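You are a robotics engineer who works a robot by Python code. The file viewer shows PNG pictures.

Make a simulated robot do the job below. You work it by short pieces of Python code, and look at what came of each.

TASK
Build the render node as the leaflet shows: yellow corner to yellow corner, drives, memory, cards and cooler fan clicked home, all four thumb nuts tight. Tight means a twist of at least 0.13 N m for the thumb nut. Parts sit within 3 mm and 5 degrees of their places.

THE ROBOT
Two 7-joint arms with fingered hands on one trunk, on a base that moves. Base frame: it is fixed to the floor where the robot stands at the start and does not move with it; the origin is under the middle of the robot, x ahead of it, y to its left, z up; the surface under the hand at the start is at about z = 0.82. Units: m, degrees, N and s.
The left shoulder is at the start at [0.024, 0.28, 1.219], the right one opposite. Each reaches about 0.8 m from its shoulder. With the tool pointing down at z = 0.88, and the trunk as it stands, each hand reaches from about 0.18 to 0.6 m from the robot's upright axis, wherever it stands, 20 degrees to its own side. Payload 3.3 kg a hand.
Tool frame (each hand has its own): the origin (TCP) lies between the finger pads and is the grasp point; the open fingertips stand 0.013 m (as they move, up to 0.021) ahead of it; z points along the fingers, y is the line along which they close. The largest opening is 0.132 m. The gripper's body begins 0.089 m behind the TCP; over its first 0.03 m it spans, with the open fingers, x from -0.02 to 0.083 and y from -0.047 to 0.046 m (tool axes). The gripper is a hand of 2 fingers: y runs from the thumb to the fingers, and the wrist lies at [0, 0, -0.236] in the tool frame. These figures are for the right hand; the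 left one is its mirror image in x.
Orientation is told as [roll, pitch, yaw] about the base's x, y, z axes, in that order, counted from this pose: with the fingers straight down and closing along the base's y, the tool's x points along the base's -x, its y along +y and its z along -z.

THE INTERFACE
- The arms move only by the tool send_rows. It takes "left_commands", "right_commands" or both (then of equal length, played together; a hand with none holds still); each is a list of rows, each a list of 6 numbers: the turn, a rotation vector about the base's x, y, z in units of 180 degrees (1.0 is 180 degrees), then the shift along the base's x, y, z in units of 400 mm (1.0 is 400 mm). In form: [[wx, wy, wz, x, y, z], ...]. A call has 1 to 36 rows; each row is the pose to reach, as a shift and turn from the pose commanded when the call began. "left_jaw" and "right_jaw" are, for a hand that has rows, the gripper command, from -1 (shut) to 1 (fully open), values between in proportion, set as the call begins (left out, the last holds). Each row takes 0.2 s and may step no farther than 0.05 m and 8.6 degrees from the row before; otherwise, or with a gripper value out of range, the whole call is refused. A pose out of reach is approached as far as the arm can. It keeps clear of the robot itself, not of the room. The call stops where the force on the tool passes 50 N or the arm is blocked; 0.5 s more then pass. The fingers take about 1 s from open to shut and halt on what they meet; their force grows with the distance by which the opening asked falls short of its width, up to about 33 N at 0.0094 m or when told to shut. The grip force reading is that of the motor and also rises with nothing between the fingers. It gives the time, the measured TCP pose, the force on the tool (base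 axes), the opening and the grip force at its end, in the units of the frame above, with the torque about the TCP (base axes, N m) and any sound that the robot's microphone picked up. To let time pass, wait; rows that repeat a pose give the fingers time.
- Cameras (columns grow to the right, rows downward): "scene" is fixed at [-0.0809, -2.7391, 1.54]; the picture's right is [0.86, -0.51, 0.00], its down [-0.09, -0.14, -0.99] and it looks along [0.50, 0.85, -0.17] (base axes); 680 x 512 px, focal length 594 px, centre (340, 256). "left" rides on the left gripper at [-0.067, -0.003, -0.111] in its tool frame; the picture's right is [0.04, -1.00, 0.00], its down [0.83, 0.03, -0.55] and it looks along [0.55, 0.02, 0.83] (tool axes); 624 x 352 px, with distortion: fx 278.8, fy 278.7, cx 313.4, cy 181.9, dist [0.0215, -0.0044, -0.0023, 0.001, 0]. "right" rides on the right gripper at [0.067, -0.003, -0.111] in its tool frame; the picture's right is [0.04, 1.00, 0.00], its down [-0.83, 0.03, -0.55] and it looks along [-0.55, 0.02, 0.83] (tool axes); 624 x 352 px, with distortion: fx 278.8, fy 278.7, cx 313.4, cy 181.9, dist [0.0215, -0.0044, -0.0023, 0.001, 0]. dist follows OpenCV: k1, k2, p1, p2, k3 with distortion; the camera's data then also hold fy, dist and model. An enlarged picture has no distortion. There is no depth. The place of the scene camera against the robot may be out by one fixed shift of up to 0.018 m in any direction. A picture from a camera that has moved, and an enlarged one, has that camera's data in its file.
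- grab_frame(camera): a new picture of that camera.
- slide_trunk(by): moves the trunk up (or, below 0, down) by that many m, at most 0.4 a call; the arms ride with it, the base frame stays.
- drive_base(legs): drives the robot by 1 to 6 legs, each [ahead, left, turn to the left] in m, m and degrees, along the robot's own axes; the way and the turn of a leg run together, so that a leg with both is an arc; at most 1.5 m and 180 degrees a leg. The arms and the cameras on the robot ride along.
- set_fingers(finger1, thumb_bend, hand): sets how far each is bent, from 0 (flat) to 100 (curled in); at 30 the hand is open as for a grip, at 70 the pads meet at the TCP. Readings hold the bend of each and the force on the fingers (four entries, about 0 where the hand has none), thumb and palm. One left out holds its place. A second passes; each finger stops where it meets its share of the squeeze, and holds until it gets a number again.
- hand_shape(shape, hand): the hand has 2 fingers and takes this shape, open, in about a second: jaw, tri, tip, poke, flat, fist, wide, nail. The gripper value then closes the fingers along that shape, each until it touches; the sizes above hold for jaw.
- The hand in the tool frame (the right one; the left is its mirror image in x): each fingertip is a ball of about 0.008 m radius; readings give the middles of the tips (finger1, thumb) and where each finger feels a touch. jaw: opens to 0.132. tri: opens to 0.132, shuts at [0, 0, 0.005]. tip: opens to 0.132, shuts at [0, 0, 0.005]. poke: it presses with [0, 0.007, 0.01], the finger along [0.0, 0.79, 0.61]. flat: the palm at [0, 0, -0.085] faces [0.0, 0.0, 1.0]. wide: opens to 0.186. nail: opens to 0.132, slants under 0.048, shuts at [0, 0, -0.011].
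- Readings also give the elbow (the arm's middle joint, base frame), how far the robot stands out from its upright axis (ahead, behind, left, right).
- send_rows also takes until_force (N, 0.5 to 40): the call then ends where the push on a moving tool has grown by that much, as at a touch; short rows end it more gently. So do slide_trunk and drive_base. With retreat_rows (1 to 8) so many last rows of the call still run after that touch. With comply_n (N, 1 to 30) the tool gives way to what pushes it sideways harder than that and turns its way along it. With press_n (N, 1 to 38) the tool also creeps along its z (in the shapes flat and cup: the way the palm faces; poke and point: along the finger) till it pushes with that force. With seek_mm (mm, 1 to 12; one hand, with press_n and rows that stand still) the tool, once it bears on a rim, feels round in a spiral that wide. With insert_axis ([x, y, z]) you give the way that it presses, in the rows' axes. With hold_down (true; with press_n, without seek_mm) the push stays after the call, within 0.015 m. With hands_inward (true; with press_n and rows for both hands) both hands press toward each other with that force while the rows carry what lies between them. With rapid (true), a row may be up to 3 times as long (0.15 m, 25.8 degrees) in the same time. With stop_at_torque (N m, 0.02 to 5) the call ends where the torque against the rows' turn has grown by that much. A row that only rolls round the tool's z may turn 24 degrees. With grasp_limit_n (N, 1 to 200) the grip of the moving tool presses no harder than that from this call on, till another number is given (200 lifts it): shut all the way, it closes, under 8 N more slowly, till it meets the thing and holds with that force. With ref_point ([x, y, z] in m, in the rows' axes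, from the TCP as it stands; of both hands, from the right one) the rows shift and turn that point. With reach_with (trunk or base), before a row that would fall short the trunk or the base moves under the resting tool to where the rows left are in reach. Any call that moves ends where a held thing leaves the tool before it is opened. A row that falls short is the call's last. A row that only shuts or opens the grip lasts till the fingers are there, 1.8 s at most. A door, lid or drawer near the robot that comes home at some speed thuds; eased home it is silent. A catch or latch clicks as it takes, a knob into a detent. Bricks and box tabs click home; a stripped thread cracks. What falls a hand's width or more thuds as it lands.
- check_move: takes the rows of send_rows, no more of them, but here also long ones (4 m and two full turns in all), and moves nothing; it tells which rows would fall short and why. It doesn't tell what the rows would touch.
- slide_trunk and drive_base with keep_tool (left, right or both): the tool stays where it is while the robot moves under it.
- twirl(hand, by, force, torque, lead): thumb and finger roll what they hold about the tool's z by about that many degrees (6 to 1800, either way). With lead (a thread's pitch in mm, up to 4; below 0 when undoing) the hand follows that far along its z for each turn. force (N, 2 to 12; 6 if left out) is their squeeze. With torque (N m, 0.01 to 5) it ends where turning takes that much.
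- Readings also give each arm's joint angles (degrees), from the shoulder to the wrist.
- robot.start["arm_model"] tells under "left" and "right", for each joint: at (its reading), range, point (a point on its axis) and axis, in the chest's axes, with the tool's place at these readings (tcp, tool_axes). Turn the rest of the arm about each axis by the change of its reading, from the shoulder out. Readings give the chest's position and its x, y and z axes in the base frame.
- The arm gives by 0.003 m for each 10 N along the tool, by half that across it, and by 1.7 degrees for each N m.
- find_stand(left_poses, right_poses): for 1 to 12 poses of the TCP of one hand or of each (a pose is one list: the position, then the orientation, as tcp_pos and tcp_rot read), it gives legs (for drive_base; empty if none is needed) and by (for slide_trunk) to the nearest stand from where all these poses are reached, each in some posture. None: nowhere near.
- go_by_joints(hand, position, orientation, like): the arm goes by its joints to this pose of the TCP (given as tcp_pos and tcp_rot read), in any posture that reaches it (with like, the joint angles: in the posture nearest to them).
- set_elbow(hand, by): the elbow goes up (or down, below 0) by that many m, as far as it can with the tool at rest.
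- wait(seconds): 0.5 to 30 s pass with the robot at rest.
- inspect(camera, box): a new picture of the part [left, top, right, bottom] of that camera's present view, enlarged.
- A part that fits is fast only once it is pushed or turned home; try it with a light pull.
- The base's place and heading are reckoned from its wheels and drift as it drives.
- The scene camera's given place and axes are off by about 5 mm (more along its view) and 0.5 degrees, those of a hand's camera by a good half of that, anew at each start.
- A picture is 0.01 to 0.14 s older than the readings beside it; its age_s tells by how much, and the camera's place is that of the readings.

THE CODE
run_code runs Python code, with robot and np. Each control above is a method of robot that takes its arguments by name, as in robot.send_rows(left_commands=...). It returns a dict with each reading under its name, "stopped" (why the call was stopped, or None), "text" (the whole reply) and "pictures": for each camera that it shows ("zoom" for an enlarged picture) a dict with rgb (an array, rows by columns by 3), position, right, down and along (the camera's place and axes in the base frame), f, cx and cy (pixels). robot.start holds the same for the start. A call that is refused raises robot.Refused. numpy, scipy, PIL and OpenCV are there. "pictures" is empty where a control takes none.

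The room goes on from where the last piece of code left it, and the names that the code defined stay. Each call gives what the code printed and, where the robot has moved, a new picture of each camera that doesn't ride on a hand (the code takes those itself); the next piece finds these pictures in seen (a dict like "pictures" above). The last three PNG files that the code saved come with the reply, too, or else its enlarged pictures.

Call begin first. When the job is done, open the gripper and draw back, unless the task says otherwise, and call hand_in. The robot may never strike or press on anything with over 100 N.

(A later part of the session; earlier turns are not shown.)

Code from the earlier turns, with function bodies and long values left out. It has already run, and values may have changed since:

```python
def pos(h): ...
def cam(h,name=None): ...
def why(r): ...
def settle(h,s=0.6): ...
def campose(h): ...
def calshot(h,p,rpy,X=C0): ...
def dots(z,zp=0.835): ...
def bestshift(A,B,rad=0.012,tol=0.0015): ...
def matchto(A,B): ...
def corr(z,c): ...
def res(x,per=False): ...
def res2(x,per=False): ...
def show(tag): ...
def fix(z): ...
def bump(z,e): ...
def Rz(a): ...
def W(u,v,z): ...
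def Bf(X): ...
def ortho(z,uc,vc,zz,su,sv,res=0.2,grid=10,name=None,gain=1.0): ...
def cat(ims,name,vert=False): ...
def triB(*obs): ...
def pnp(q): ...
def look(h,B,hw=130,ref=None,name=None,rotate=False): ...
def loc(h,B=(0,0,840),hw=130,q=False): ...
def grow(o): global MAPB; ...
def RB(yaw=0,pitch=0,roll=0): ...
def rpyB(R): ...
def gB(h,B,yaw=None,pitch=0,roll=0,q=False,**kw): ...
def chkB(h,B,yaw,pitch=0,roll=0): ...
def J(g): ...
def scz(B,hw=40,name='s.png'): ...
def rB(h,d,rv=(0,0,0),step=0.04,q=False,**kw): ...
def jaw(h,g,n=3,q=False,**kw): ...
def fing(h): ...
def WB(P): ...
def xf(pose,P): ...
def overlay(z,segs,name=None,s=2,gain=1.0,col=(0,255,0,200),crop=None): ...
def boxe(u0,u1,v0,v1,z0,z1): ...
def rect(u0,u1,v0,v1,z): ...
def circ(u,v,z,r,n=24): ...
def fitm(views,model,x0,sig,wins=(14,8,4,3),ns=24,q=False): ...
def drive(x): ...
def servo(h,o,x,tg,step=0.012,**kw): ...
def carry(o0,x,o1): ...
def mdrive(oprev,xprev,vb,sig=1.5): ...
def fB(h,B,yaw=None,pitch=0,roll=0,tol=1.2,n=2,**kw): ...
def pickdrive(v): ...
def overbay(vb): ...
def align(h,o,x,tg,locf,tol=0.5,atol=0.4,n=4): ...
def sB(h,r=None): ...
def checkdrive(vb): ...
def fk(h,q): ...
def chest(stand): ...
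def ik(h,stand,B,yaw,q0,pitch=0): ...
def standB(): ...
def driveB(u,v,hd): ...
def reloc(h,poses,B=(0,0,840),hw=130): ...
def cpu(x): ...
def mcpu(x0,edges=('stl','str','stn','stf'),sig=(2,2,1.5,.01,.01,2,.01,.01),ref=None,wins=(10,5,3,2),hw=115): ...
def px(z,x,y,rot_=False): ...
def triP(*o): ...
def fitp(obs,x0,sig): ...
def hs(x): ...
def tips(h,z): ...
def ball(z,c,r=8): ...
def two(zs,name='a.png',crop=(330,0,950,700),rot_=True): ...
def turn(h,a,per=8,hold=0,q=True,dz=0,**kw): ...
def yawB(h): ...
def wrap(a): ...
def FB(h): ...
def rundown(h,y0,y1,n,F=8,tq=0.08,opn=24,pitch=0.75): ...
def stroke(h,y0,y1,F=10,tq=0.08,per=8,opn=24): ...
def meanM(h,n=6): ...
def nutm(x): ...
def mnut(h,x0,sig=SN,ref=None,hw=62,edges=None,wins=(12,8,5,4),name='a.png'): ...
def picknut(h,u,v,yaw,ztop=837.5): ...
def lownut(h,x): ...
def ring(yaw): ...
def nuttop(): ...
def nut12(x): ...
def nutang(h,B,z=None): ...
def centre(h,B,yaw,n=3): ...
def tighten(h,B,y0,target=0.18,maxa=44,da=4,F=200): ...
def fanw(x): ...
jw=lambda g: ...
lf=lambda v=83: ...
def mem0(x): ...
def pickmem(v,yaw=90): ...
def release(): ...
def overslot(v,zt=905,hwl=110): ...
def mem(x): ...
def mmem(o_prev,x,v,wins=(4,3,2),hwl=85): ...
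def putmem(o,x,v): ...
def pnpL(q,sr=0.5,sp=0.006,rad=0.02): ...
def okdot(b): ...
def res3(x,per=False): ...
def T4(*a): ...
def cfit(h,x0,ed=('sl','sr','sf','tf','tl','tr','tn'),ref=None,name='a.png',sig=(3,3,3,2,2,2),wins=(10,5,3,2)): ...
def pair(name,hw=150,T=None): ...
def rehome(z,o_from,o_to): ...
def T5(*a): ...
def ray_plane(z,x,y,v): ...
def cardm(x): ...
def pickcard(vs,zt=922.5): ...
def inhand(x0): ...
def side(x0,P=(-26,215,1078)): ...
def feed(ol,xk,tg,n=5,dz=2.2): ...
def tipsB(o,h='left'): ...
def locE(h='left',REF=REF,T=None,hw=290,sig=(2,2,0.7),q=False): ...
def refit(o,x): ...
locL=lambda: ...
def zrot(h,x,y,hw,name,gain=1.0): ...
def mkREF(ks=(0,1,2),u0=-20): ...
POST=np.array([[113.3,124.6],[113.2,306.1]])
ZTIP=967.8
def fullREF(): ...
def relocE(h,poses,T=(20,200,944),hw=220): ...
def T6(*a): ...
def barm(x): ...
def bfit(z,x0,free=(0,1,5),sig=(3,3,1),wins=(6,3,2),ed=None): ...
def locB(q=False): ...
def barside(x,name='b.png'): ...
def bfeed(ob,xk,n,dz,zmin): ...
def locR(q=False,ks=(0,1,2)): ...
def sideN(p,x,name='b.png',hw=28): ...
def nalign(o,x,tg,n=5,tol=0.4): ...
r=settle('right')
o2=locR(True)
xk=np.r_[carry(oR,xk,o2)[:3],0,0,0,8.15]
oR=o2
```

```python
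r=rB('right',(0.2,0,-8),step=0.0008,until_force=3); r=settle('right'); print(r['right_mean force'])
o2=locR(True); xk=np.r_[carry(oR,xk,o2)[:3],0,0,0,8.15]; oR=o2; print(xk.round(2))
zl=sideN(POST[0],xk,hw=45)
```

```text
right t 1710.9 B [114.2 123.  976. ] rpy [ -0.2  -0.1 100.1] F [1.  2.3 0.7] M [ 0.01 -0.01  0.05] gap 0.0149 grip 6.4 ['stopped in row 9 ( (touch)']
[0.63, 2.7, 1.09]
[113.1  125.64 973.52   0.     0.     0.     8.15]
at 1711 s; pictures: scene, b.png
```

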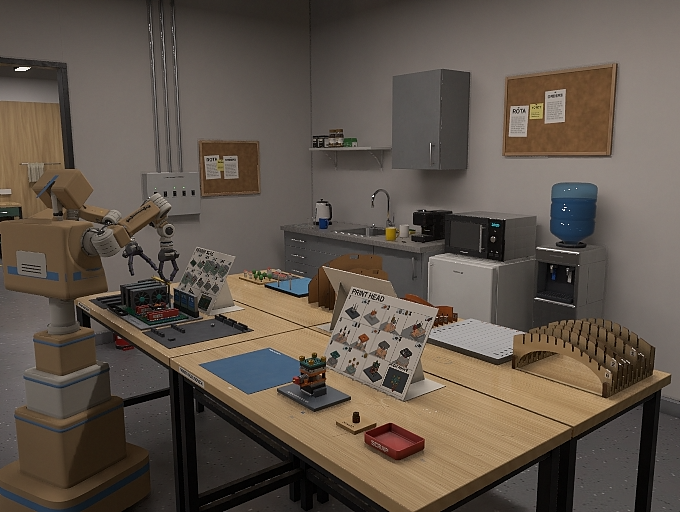

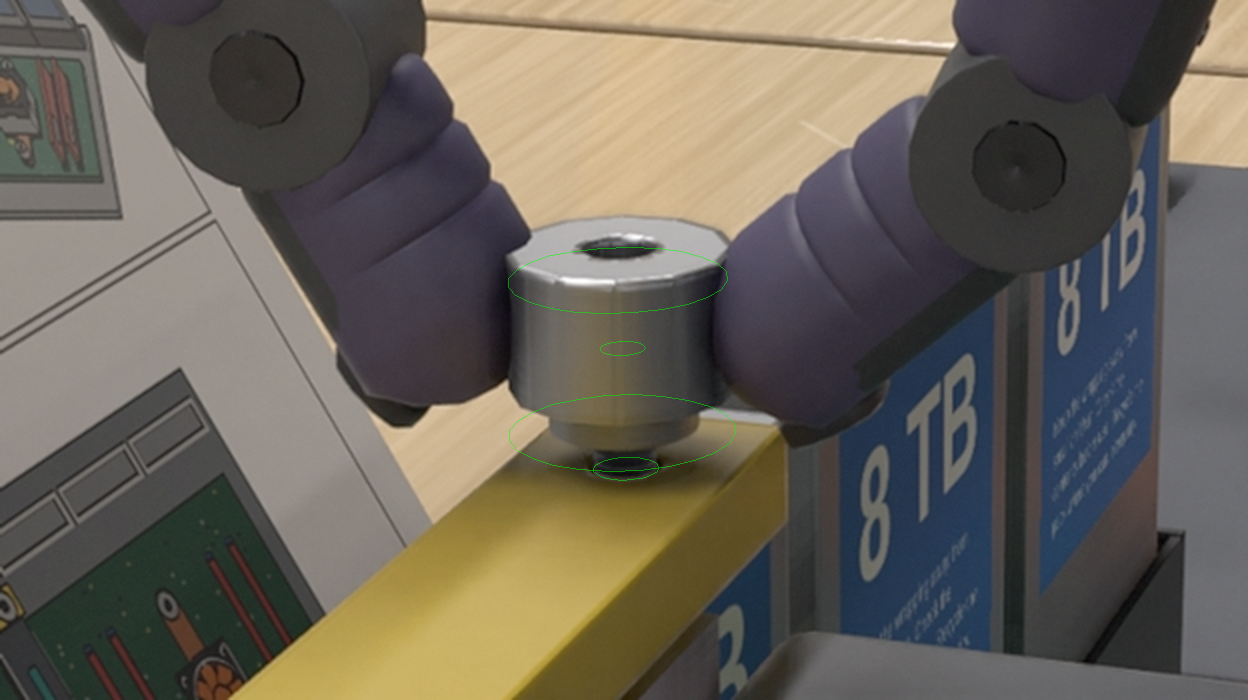

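```python
rB('right',(0,0.6,0),q=True)
r=turn('right',-60,per=6,stop_at_torque=0.08); sB('right',r)
jaw('right',25,2,q=True); turn('right',wrap(95-yawB('right')),per=12); 
ph=centre('right',(*POST[0],975.4),95); sB('right')
zl=sideN(POST[0],np.r_[POST[0],975.4,0,0,0],hw=45)
```

```text
right t 1714.3 B [114.2 122.8 976.1] rpy [-0.1  0.  40.3] F [-0.9 -1.4  0.2] M [0.   0.03 0.02] gap 0.0141 grip 6.5 
off [-1.15  0.36 -0.09] ang 20.0 [ 0.56 20.    8.8 ]
off [0.77 0.51 0.94] ang 20.0 [ 0.54 20.    8.72]
off [ 0.09 -0.81 -0.6 ] ang 20.0 [ 0.52 20.    8.72]
right t 1720.0 B [113.4 124.  975.1] rpy [-0.1 -0.2 94.8] F [-0.3 -0.7  0.9] M [ 0.    0.02 -0.02] gap 0.0258 grip 0.0
at 1720 s; pictures: scene, b.png
```

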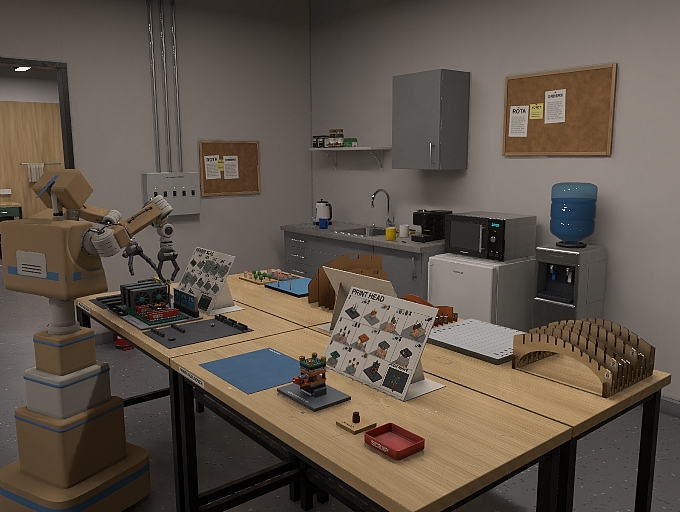

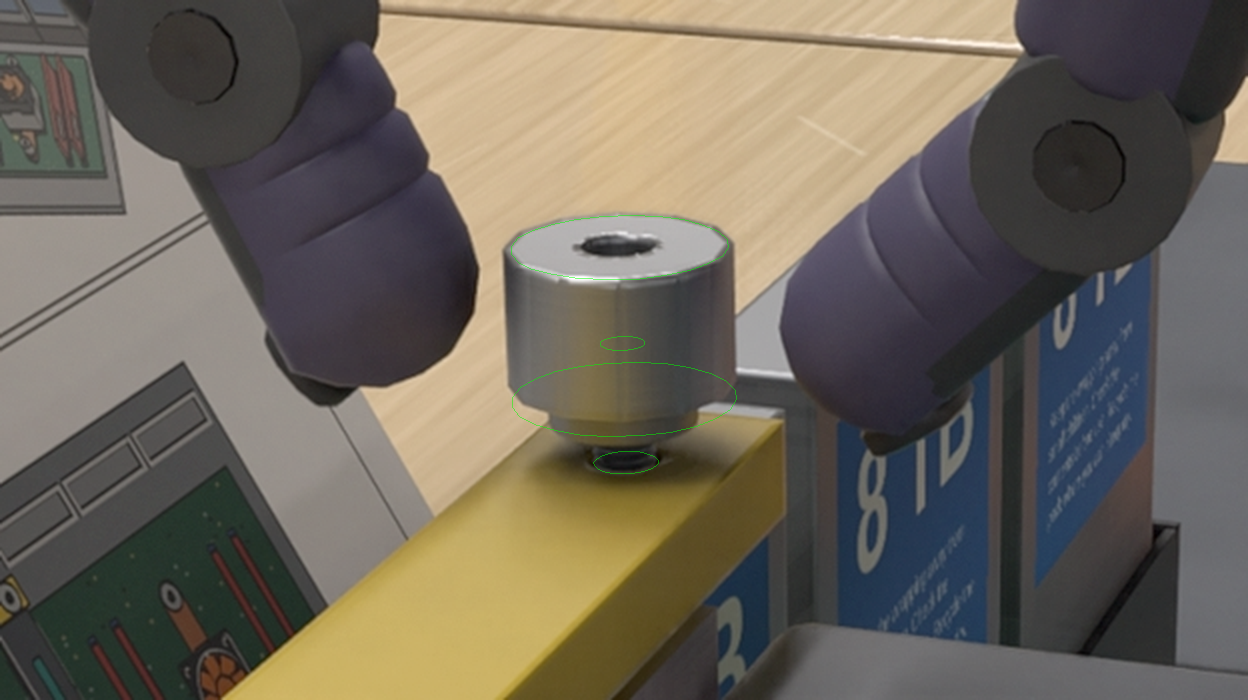

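```python
def nutz(p,z0,name='b.png'):
    z=look('left',(*p,972),45)
    def md(y):
        c=np.array(circ(p[0]+y[0],p[1],y[1],8.5,16)); e={'o%d'%i:(c[i],c[i+1]) for i in range(16)}; return e
    d=Bf(z['position'])[:2]-p; a=np.degrees(np.arctan2(-d[1],-d[0]))%360; k=int(round(a/22.5)); ed=['o%d'%((k+i)%16) for i in (-2,-1,0,1)]
    y=fitm([(z,ed)],md,[0,z0],[0.3,2],wins=(10,6,3),ns=6,q=True)
    segs=[circ(*p,958.2,2.5),circ(p[0]+y[0],p[1],y[1],8.5)]; overlay(z,segs,s=2,gain=1.3,col=(0,255,0,130)).rotate(180).save(name); print('nut top',y.round(2)); return y[1]
zt=nutz(POST[0],975.4)
r=rundown('right',150,30,5,F=13,tq=0.08,opn=25,pitch=0.4)
turn('right',wrap(95-yawB('right')),per=12); settle('right'); zt=nutz(POST[0],zt-1)
```

```text
nut top [  0.04 975.2 ]
right t 1726.8 B [112.9 125.  975.4] rpy [-0.2  0.  29.9] F [-1.4 -0.8 -0.8] M [-0.01  0.    0.02] gap 0.0133 grip 13.0 
right t 1735.2 B [114.1 123.3 976. ] rpy [-0.5  0.2 30.2] F [-1.2 -0.5 -0.3] M [-0.01  0.02  0.05] gap 0.0142 grip 12.8 
right t 1743.8 B [114.6 123.9 974.5] rpy [-0.4  0.2 29.6] F [1.8 1.2 0. ] M [ 0.01 -0.02  0.02] gap 0.0149 grip 13.2 
right t 1752.9 B [113.2 123.8 973.5] rpy [-0.2  0.2 29.7] F [ 0.  -0.7  0.6] M [ 0.02  0.02 -0.01] gap 0.0139 grip 13.0 
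right t 1762.5 B [113.  124.  975.2] rpy [-0.3  0.2 29.7] F [-4.4 -1.2  0.9] M [ 0.03 -0.02  0.03] gap 0.011 grip 13.1 
nut top [  0.08 973.98]
at 1766 s; pictures: scene, b.png
```

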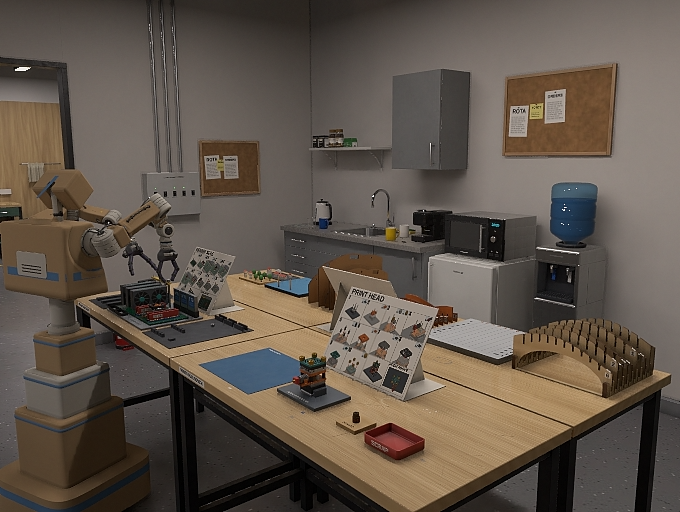

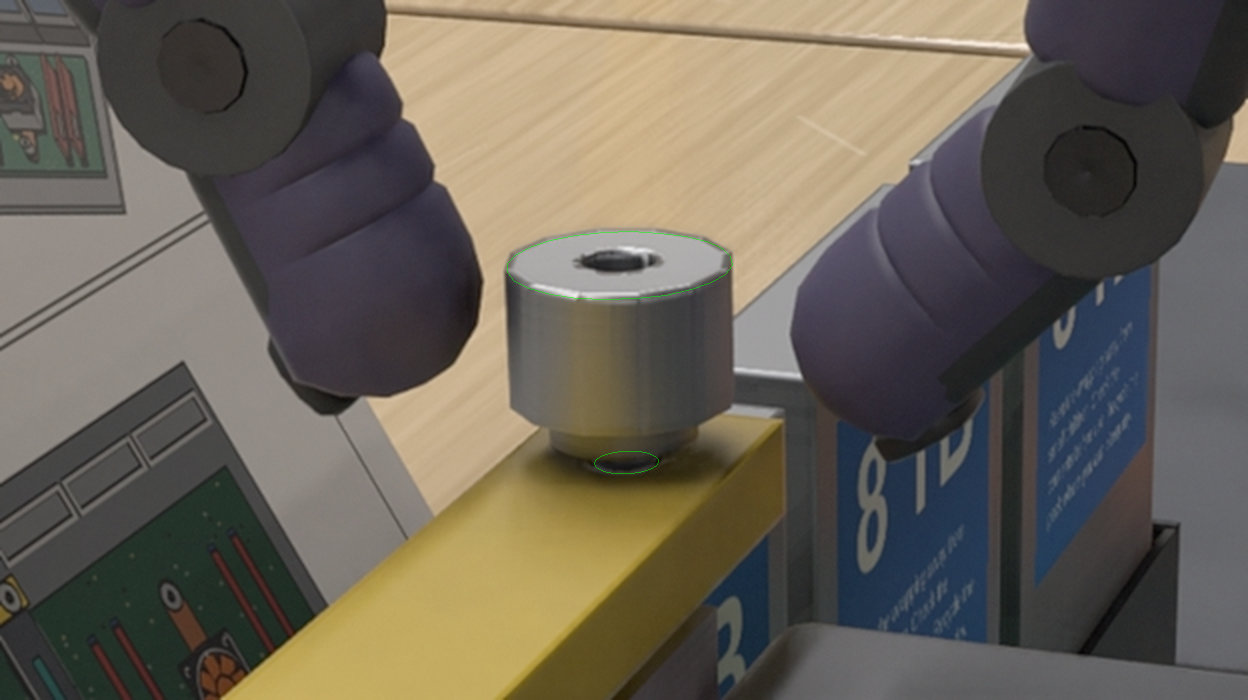

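```python
def runset(p,zt,sets,y0=150,y1=30,yc=95,n=3,zmin=973.3,side=True):
    for k in range(sets):
        centre('right',(*p,zt),yc,n=2)
        dz=max(zmin,zt+0.3)-Bf(pos('right'))[2]
        if dz>0.8: rB('right',(0,0,dz*0.8),q=True)
        r=rundown('right',y0,y1,n,F=13,tq=0.08,opn=25,pitch=0.2)
        if r['stopped'] or 'heard' in r['text']: print('END',r['stopped']); jaw('right',25,2,q=True)
        turn('right',wrap(yc-yawB('right')),per=12); settle('right'); zt=nutz(p,zt-0.6)
        if r['stopped'] or 'heard' in r['text']: break
    return zt
zt=runset(POST[0],zt,3)
```

```text
off [ 0.57  1.   -2.14] ang 1.5 [0.52 1.5  8.76]
off [-0.19 -0.57  0.76] ang 1.0 [0.56 1.   8.76]
right t 1774.7 B [115.1 123.7 973.7] rpy [-0.2  0.  29.6] F [-0.3 -2.2 -1. ] M [-0.03 -0.01  0.02] gap 0.0117 grip 12.7 
right t 1783.3 B [114.4 124.7 973.3] rpy [-0.3  0.  29.9] F [-1.6 -1.7  0.6] M [-0.03  0.05  0.  ] gap 0.0122 grip 12.8 
right t 1792.0 B [114.2 123.4 973.1] rpy [-0.2  0.2 29.6] F [ 0.8 -3.1 -0.6] M [0.   0.01 0.01] gap 0.0106 grip 13.4 
nut top [  0.05 973.21]
off [-0.56  0.46 -0.92] ang 12.0 [ 0.55 12.    8.84]
off [-0.31 -0.88  2.01] ang 13.5 [ 0.57 13.5   8.64]
right t 1804.0 B [112.7 123.5 974. ] rpy [-0.1  0.1 29.8] F [0.4 2.5 0.1] M [-0.01  0.    0.04] gap 0.0135 grip 13.3 
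right t 1812.8 B [113.4 123.4 974.2] rpy [-0.3  0.2 30.2] F [-0.5 -1.   0. ] M [-0.06 -0.    0.03] gap 0.0118 grip 13.3 
right t 1821.4 B [113.1 122.7 973.5] rpy [-0.2  0.  29.7] F [1.5 1.3 0.2] M [-0.02  0.    0.01] gap 0.0139 grip 5.7 
nut top [ -0.39 972.4 ]
off [ 0.28 -0.68 -0.05] ang 16.0 [ 0.51 16.    8.68]
off [-0.75  0.47 -2.38] ang 19.0 [ 0.51 19.    8.68]
right t 1834.3 B [113.1 124.7 973.2] rpy [-0.1  0.  29.9] F [0.8 1.2 2.2] M [0.   0.01 0.07] gap 0.0123 grip 13.0 
right t 1842.8 B [112.5 123.3 973.9] rpy [-0.1 -0.1 70.1] F [-2.5 -0.4  0. ] M [-0.01  0.07  0.02] gap 0.014 grip 13.1 ['stopped in row 11 (right hand): the torque grew by the amount asked; the commanded pose is now the measured one']
END stopped in row 11 (right hand): the torque grew by the amount asked; the commanded pose is now the measured one
nut top [ -0.29 972.1 ]
at 1846 s; pictures: scene, b.png
```

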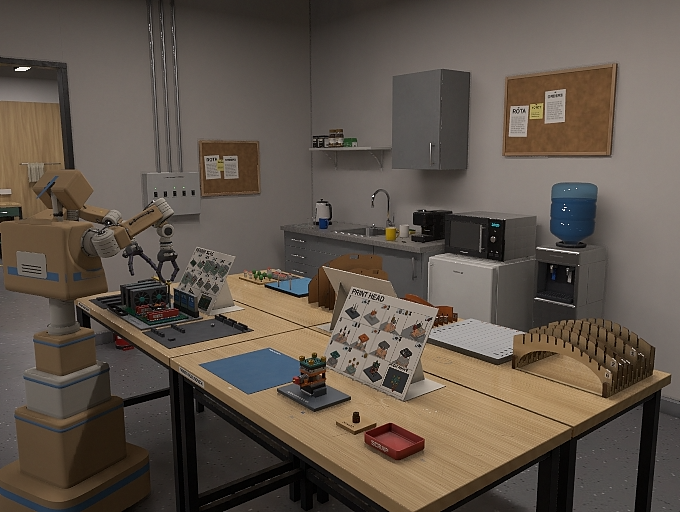

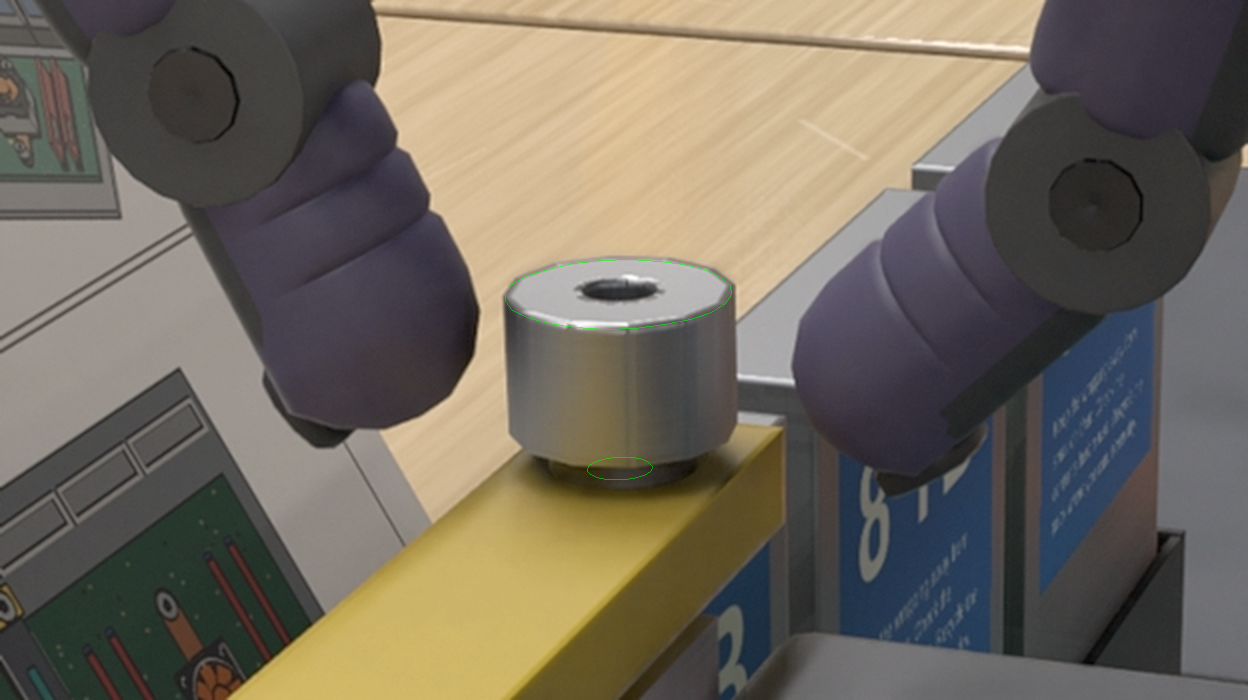

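```python
m=tighten('right',(*POST[0],972.1),118,target=0.21,maxa=52,da=4)
```

```text
off [ 0.44 -0.47 -1.13] ang 25.0 [ 0.45 25.    8.48]
off [ 0.12  0.35 -0.69] ang 25.0 [ 0.45 25.    8.48]
zero [-0.005 -0.002  0.012]
right t 1854.7 B [112.2 124.8 972.2] rpy [  0.1  -0.3 118. ] F [1.6 2.1 0.1] M [ 0.05 -0.01  0.06] gap 0.0138 grip 33.5 
4 yaw 114.3 Mz 0.097 nut turned 1.5 q0.43 F [ 1.6  2.2 -0. ] grip 33.0 tips x [0.0, 0.0003] None []
8 yaw 110.4 Mz 0.123 nut turned 4.0 q0.48 F [0.4 2.8 0. ] grip 33.1 tips x [-0.0002, 0.0003] None []
12 yaw 106.3 Mz 0.110 nut turned 11.0 q0.52 F [0.  2.6 0.1] grip 33.2 tips x [-0.0002, 0.0003] None []
16 yaw 102.5 Mz 0.100 nut turned 14.5 q0.54 F [ 0.2  2.8 -0.2] grip 33.3 tips x [-0.0002, 0.0003] None []
20 yaw 98.0 Mz 0.110 nut turned 17.0 q0.57 F [ 3.2  4.7 -0.5] grip 32.7 tips x [-0.0001, 0.0] None []
24 yaw 94.5 Mz 0.133 nut turned 20.5 q0.55 F [ 0.3  4.  -1.7] grip 32.8 tips x [-0.0004, -0.0001] None []
28 yaw 90.6 Mz 0.123 nut turned 24.0 q0.58 F [2.  2.4 0.2] grip 33.1 tips x [0.0004, -0.0001] None []
32 yaw 86.5 Mz 0.157 nut turned 28.5 q0.55 F [1.6 2.3 0.8] grip 32.8 tips x [0.0004, -0.0001] None []
36 yaw 82.3 Mz 0.135 nut turned 32.5 q0.55 F [ 2.7  2.4 -0.1] grip 33.0 tips x [0.0004, -0.0001] None []
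40 yaw 78.6 Mz 0.147 nut turned 36.5 q0.54 F [ 0.4  2.8 -0.2] grip 33.3 tips x [0.0001, -0.0001] None []
44 yaw 74.6 Mz 0.152 nut turned 38.5 q0.58 F [2.  2.1 0.1] grip 33.2 tips x [0.0001, -0.0001] None []
48 yaw 70.5 Mz 0.160 nut turned 43.0 q0.59 F [2.6 2.7 0. ] grip 32.9 tips x [0.0001, -0.0001] None []
52 yaw 66.5 Mz 0.170 nut turned 47.5 q0.59 F [2.  1.8 0.2] grip 32.9 tips x [0.0001, -0.0001] None []
at 1890 s; pictures: scene, a.png
```

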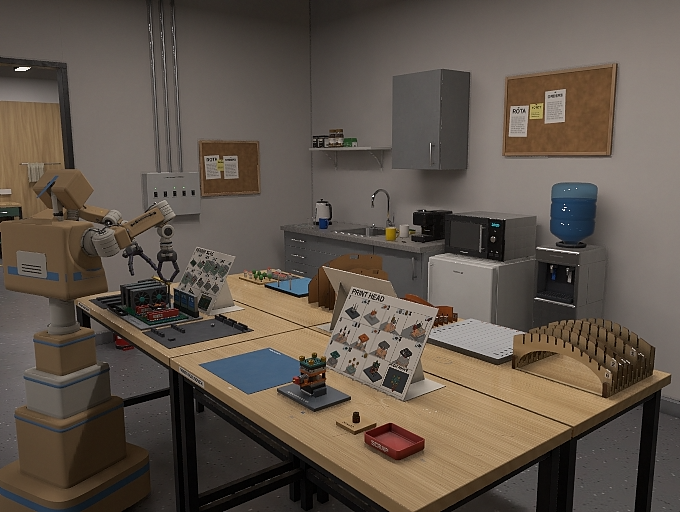

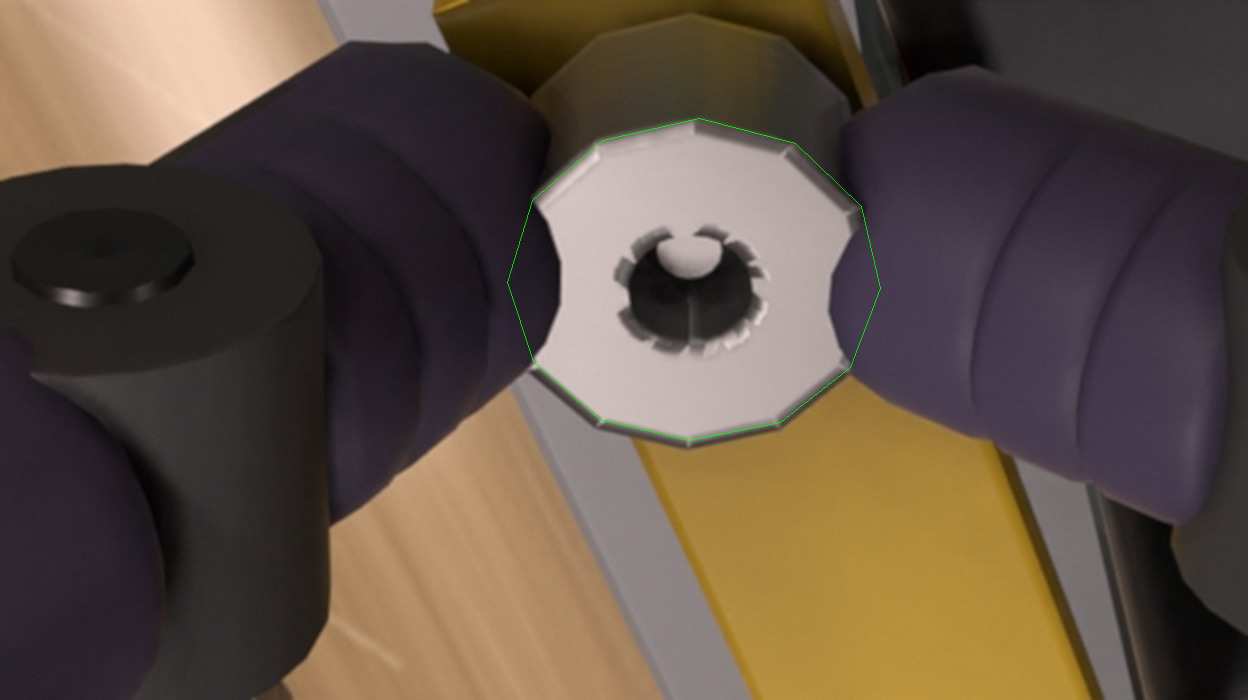

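```python
m=tighten('right',(*POST[0],972.0),118,target=0.22,maxa=52,da=4)
```

```text
off [ 1.04  0.85 -1.12] ang 9.5 [0.45 9.5  8.6 ]
off [ 0.44 -0.45 -0.5 ] ang 8.0 [0.46 8.   8.56]
off [-1.36  0.5   0.61] ang 8.5 [0.46 8.5  8.6 ]
zero [ 0.004 -0.009 -0.011]
right t 1902.3 B [112.5 123.1 971.9] rpy [  0.3  -0.3 117.8] F [1.1 2.7 0. ] M [-0.07  0.22 -0.12] gap 0.0142 grip 33.1 
4 yaw 114.1 Mz 0.016 nut turned 1.5 q0.46 F [ 1.8  2.1 -0. ] grip 33.3 tips x [-0.0003, 0.0] None []
8 yaw 110.4 Mz 0.154 nut turned 3.0 q0.48 F [ 2.  -2.2  0.3] grip 32.6 tips x [-0.0003, 0.0002] None []
12 yaw 106.2 Mz 0.184 nut turned 6.5 q0.52 F [-0.8 -1.1 -0.2] grip 32.3 tips x [-0.0003, 0.001] None []
16 yaw 102.3 Mz 0.212 nut turned 11.0 q0.52 F [-0.2 -1.3  0.2] grip 33.0 tips x [-0.0003, 0.001] None []
20 yaw 98.5 Mz 0.211 nut turned 14.0 q0.53 F [-0.3 -1.1 -0.2] grip 33.1 tips x [-0.0003, -0.0001] None []
24 yaw 94.3 Mz 0.216 nut turned 17.0 q0.56 F [ 0.2 -1.8  0.4] grip 33.0 tips x [-0.0003, -0.0001] None []
28 yaw 90.4 Mz 0.236 nut turned 21.0 q0.57 F [-1.  -2.  -0.4] grip 32.9 tips x [-0.0003, 0.0] None []
at 1934 s; pictures: scene, a.png
```

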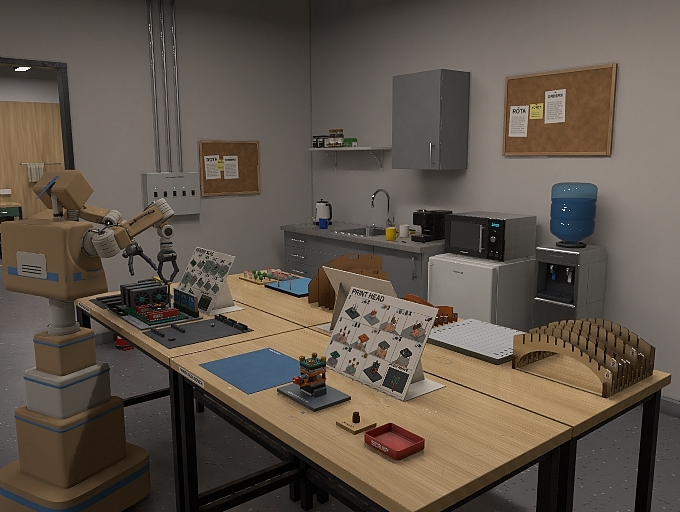

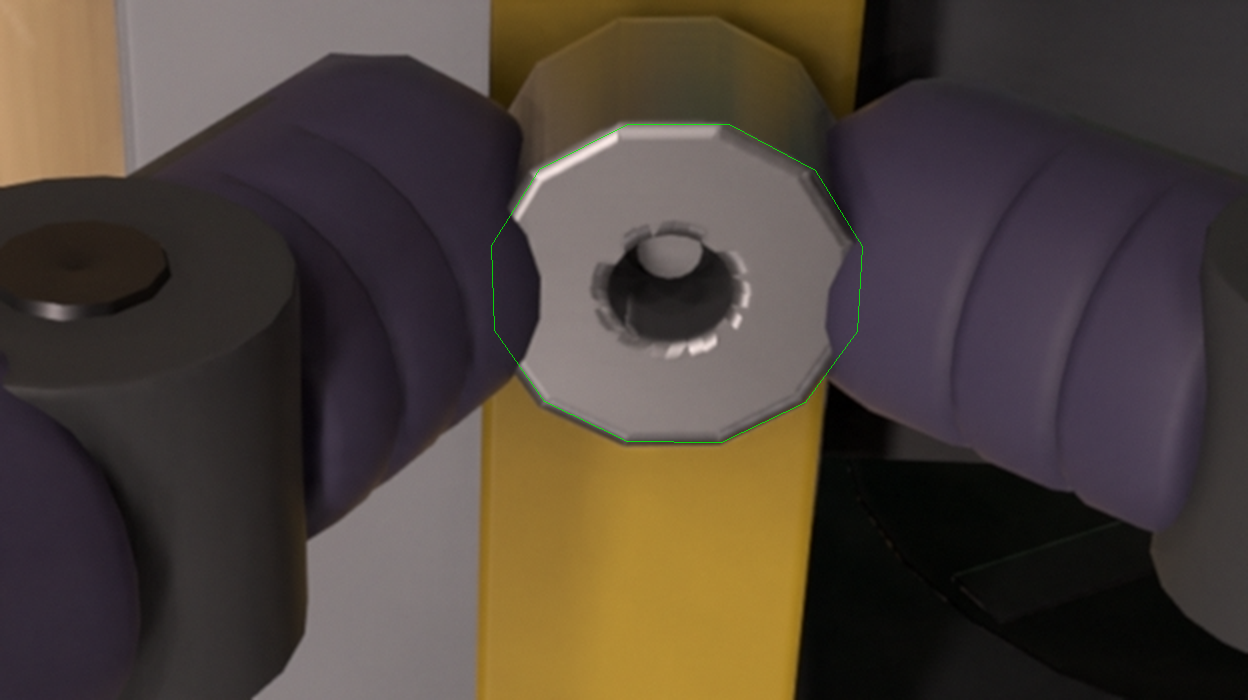

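```python
jaw('right',31,3,q=True); rB('right',(0,0,30),step=0.008,until_force=4); settle('right'); nutz(POST[0],972.0)
gB('right',(90,60,1015),10,q=True); gB('right',(60,-100,1010),5,q=True); gB('right',(120,-260,960),0,q=True); gB('right',(130,-279,890),0)
on,xn=picknut('right',136.5,-279.5,0)
```

```text
right t 1937.9 B [ 112.6  125.8 1002. ] rpy [-0.2 -0.4 89.9] F [-0.4  0.9  0.7] M [-0.02  0.01  0.01] gap 0.0308 grip 0.0 
nut top [ -0.38 971.99]
right t 1945.5 B [ 127.7 -281.   890.4] rpy [0.3 0.3 0.2] F [0.1 0.3 0.3] M [-0.02 -0.02 -0.01] gap 0.0308 grip 0.1 
right t 1947.9 B [ 138.1 -279.   861.1] rpy [ 0.2 -0.1  0.1] F [ 0.7 -0.1  0.2] M [0.   0.01 0.  ] gap 0.0308 grip 0.0 
nut [ 137.14 -278.98  837.5     0.      0.     -0.      8.1 ] tcp [ 138.85 -279.03  861.78]
nut [ 136.55 -279.87  837.5     0.      0.     -0.      8.06] tcp [ 137.16 -280.47  842.84]
right t 1952.0 B [ 136.8 -279.2  841.7] rpy [ 0.3 -0.2  0.1] F [0.8 0.4 0. ] M [-0.02  0.    0.01] gap 0.0308 grip 0.2 
nut [ 137.17 -278.86  837.5     0.      0.     -0.      8.18] tcp [ 136.3  -278.79  841.3 ]
{'right_finger_gap': 0.0308, 'right_bend': [61.0, 61.0], 'right_finger forces': [0.0, 0.0, 0.0, 0.2, 0.1, 0.0], 'right_fingertips': [[-0.0002, 0.0226, 0.0047], [-0.0004, -0.0239, 0.0057]], 'right_touch': [[-0.0011, 0.0086, 0.0039], [0.0005, -0.0092, 0.0023]]}
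at 1953 s; pictures: scene, b.png, a.png
```

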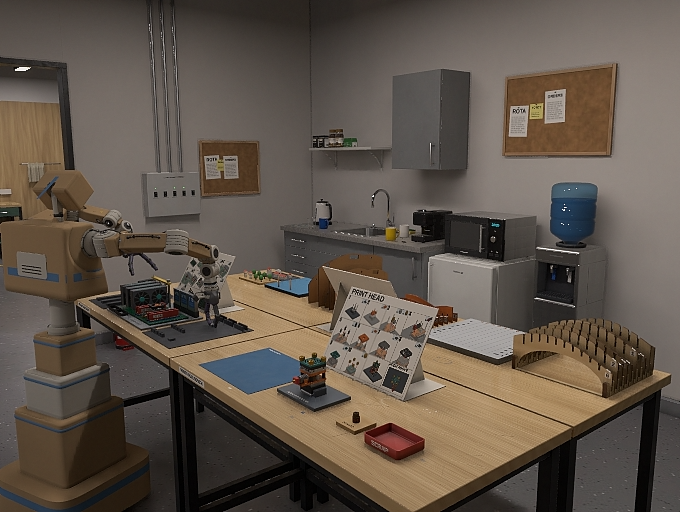

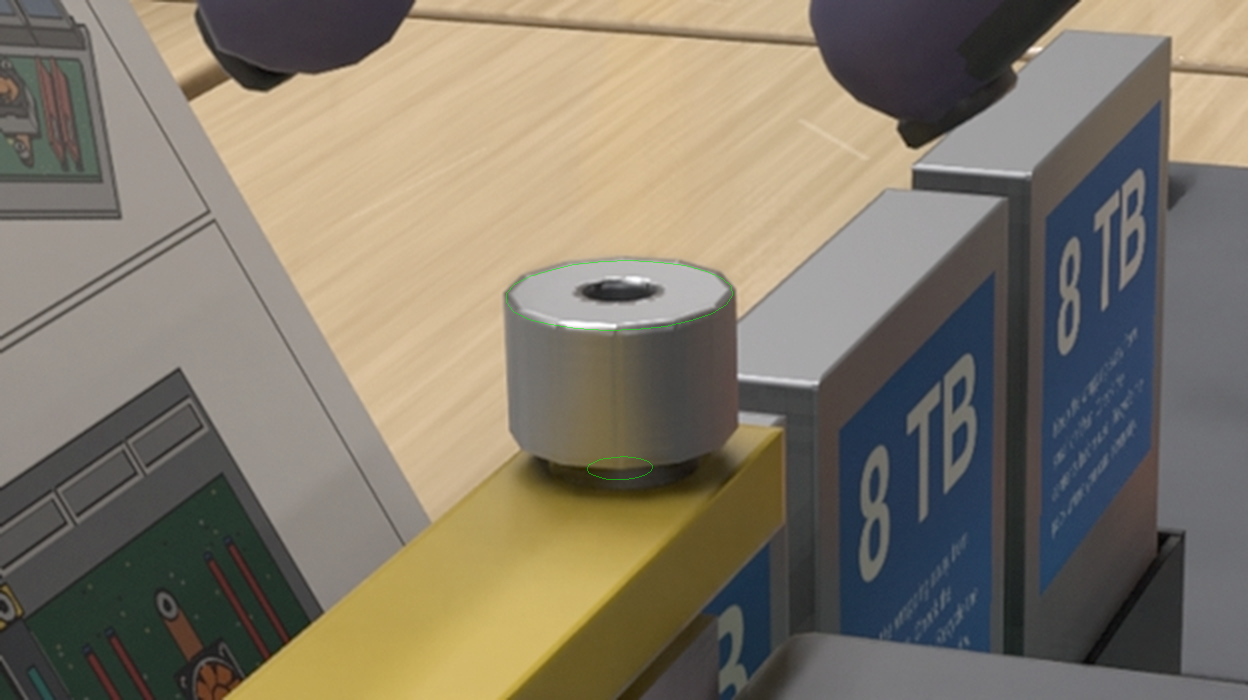

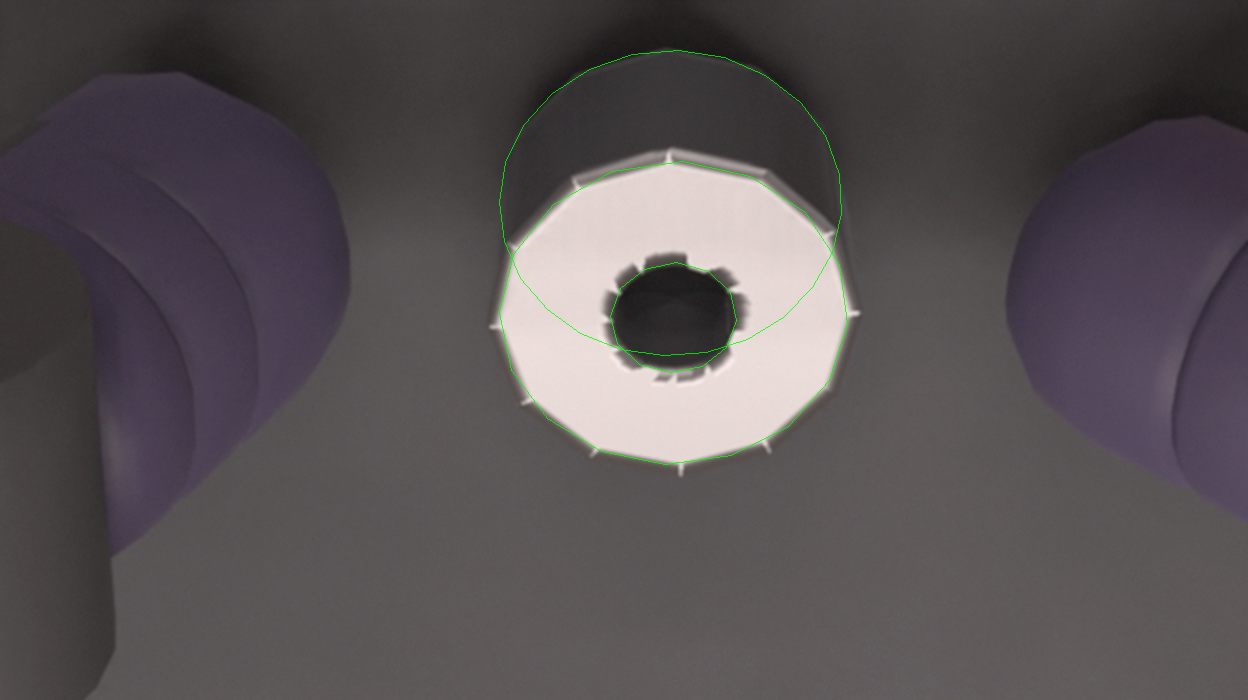

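```python
rB('right',(0.5,0,-2.0),(0,0,14),step=0.001); settle('right')
on,xn=mnut('right',xn,wins=(20,12,6,4),name='c.png')
d=np.r_[xn[:2],839.2]-Bf(on['tcp']); print(d.round(2))
if np.abs(d).max()>0.8: rB('right',d*0.8,q=True)
jaw('right',0,4,grasp_limit_n=6); settle('right')
xn[2]=838.2; on,xn=mnut('right',xn,edges=ring(14),wins=(20,12,6,4),name='b.png')
rB('right',(0,0,25),step=0.006,q=True); gB('right',(130,-260,990),10,step=0.03,q=True); gB('right',(70,-100,1015),20,step=0.03,q=True); gB('right',(60,60,1030),60,step=0.03)
gB('left',(10,330,1050),120,25,q=True)
xrel=carry(on,xn,{'tcp':W(0,0,1000),'R':RB(0)}); print(xrel.round(2))
driveB(-374,265,22); settle('right')
```

```text
right t 1953.6 B [ 136.6 -279.9  837.5] rpy [ 0.  -0.1 14.1] F [-0.3 -0.1  3.2] M [-0.05  0.04 -0.02] gap 0.0309 grip 0.1 
nut [ 136.31 -279.77  837.5     0.      0.     -0.      8.01] tcp [ 136.91 -279.81  837.39]
[-0.6   0.04  1.81]
right t 1956.5 B [ 136.9 -279.1  838.2] rpy [ 0.1 -0.1 13.9] F [-0.2 -0.1 -1. ] M [ 0.03  0.01 -0.03] gap 0.0124 grip 5.6 
nut [ 136.18 -277.99  838.2     0.      0.     -0.      7.93] tcp [ 136.34 -278.64  838.26]
right t 1963.8 B [  59.8   59.5 1027.5] rpy [ 0.2 -0.2 60.5] F [-0.9  1.   0. ] M [0.01 0.01 0.04] gap 0.0111 grip 6.1 
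[ -0.     0.67 999.94  -0.14   0.12 -13.92   7.93]
stand [-376.5  262.7   22. ] None
at 1967 s; pictures: scene, c.png, b.png
```

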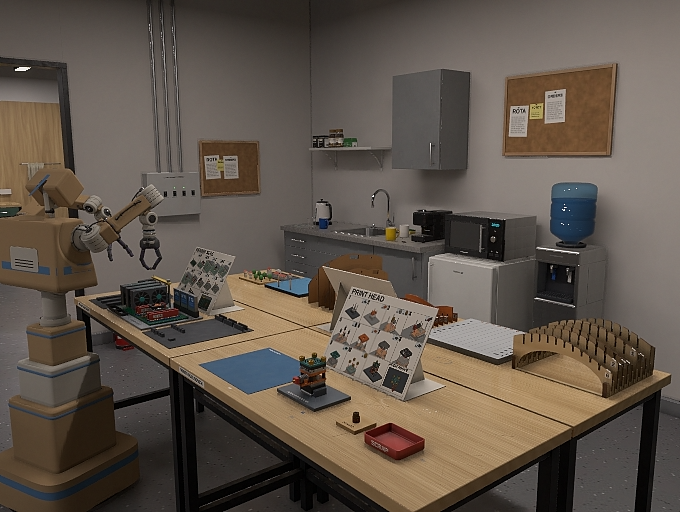

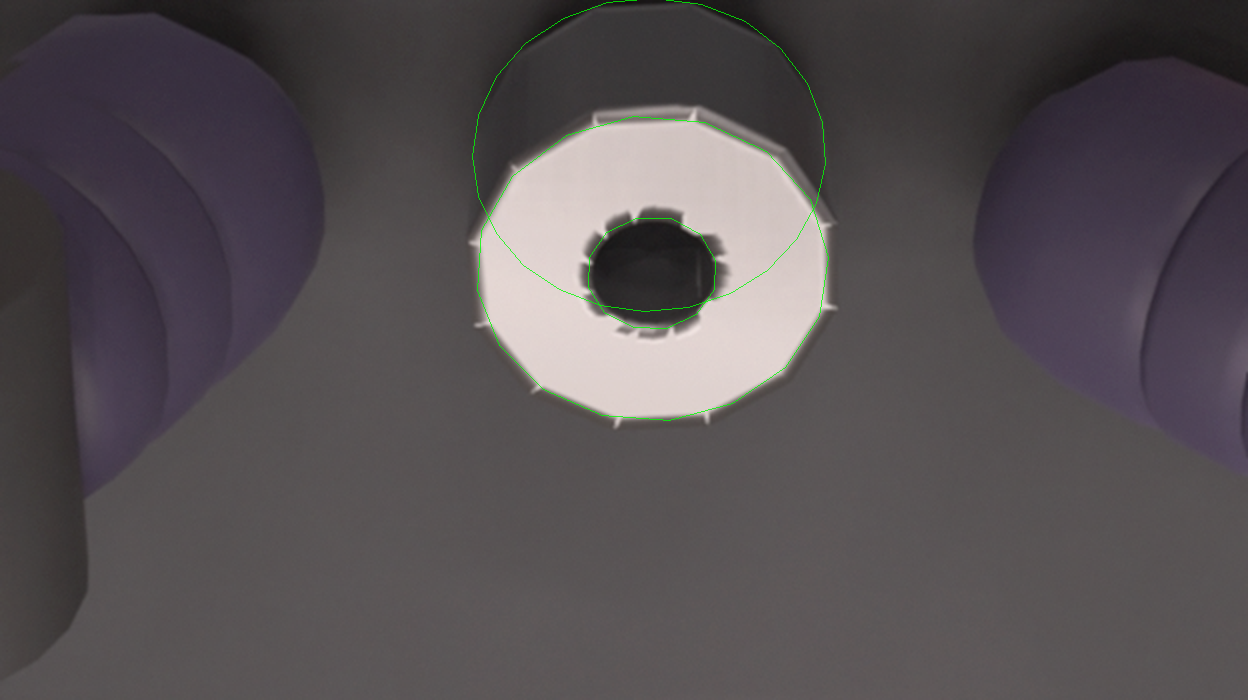

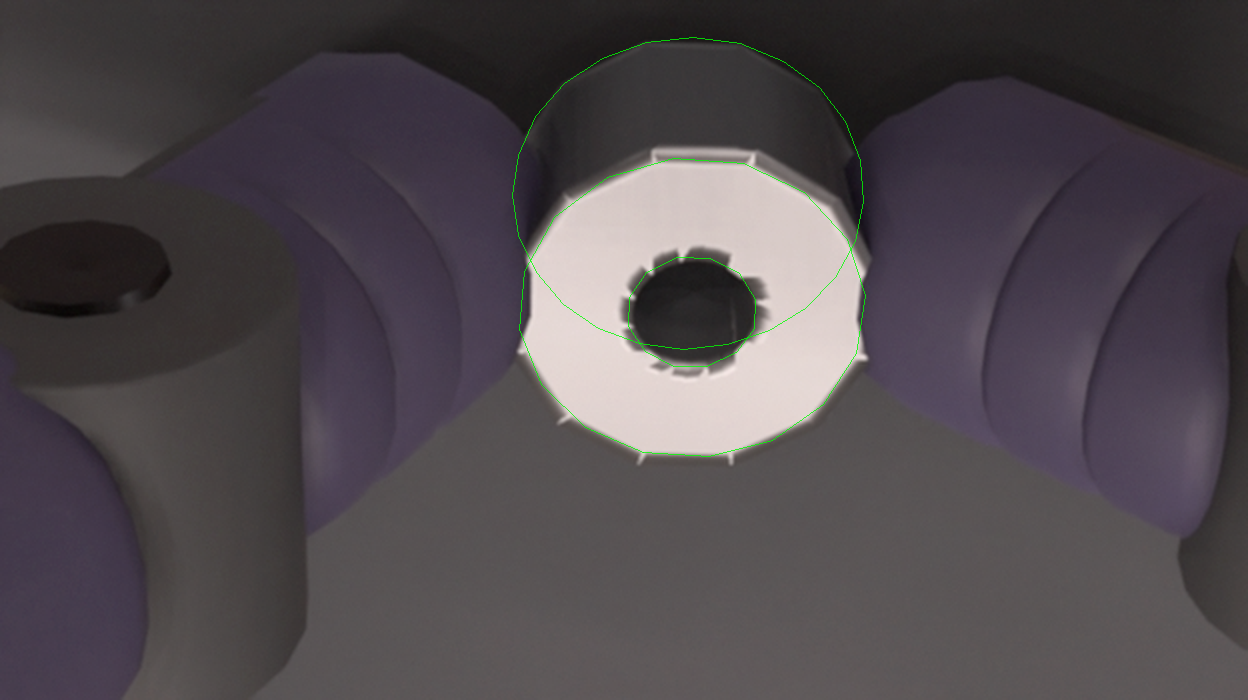

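```python
relocE('right',[((0,200,1030),15),((40,170,1030),50)])
gB('right',(113.2,306.1,1000),100,step=0.03); settle('right'); fing('right')
gB('left',(50,450,1000),112,32); settle('left')
o1=look('right',(113,306,1000),62); x1=np.r_[carry({'tcp':W(0,0,1000),'R':RB(0)},xrel,o1)[:3],0,0,0,8.5]
on1,xn1=mnut('right',x1,edges=ring(100),wins=(20,12,6,4),name='c.png')
z=look('left',(*POST[1],983),55); overlay(z,[circ(*POST[1],ZTIP,1.7),circ(*POST[1],958.2,2.5),xf(xn1,circ(0,0,0,8.5))],col=(0,255,0,130)).rotate(180).save('b.png')
p=cam('right','a.png')
```

```text
[-0.7  -0.97 -0.63  0.  ]
[-0.22 -0.18 -0.74  0.06]
{'o': array([ 0.5561, -0.047 ,  0.    ]), 'psi': 7.774984981268538}
right t 1974.2 B [ 111.5  307.  1000.6] rpy [ -0.3   0.1 100.2] F [ 0.1 -0.4 -1. ] M [-0.01 -0.05  0.01] gap 0.0113 grip 6.0 
{'right_finger_gap': 0.0113, 'right_bend': [66.0, 67.0], 'right_finger forces': [5.7, 0.0, 0.1, 0.0, 5.7, 0.0], 'right_fingertips': [[0.0003, 0.0141, 0.0051], [-0.0002, -0.0134, 0.0059]], 'right_touch': [[-0.001, 0.0076, 0.0057], [0.0008, -0.0083, 0.0049]]}
left t 1975.7 B [  49.5  451.3 1000.3] rpy [ -0.   32.3 112. ] F [-0.3  0.  -0.3] M [-0.02  0.02 -0.02] gap 0.1315 grip 0.0 
nut [ 111.69  306.31 1000.03   -0.     -0.     -0.      8.35] tcp [ 112.28  306.46 1000.08]
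at 1976 s; pictures: scene, c.png, b.png, a.png
```

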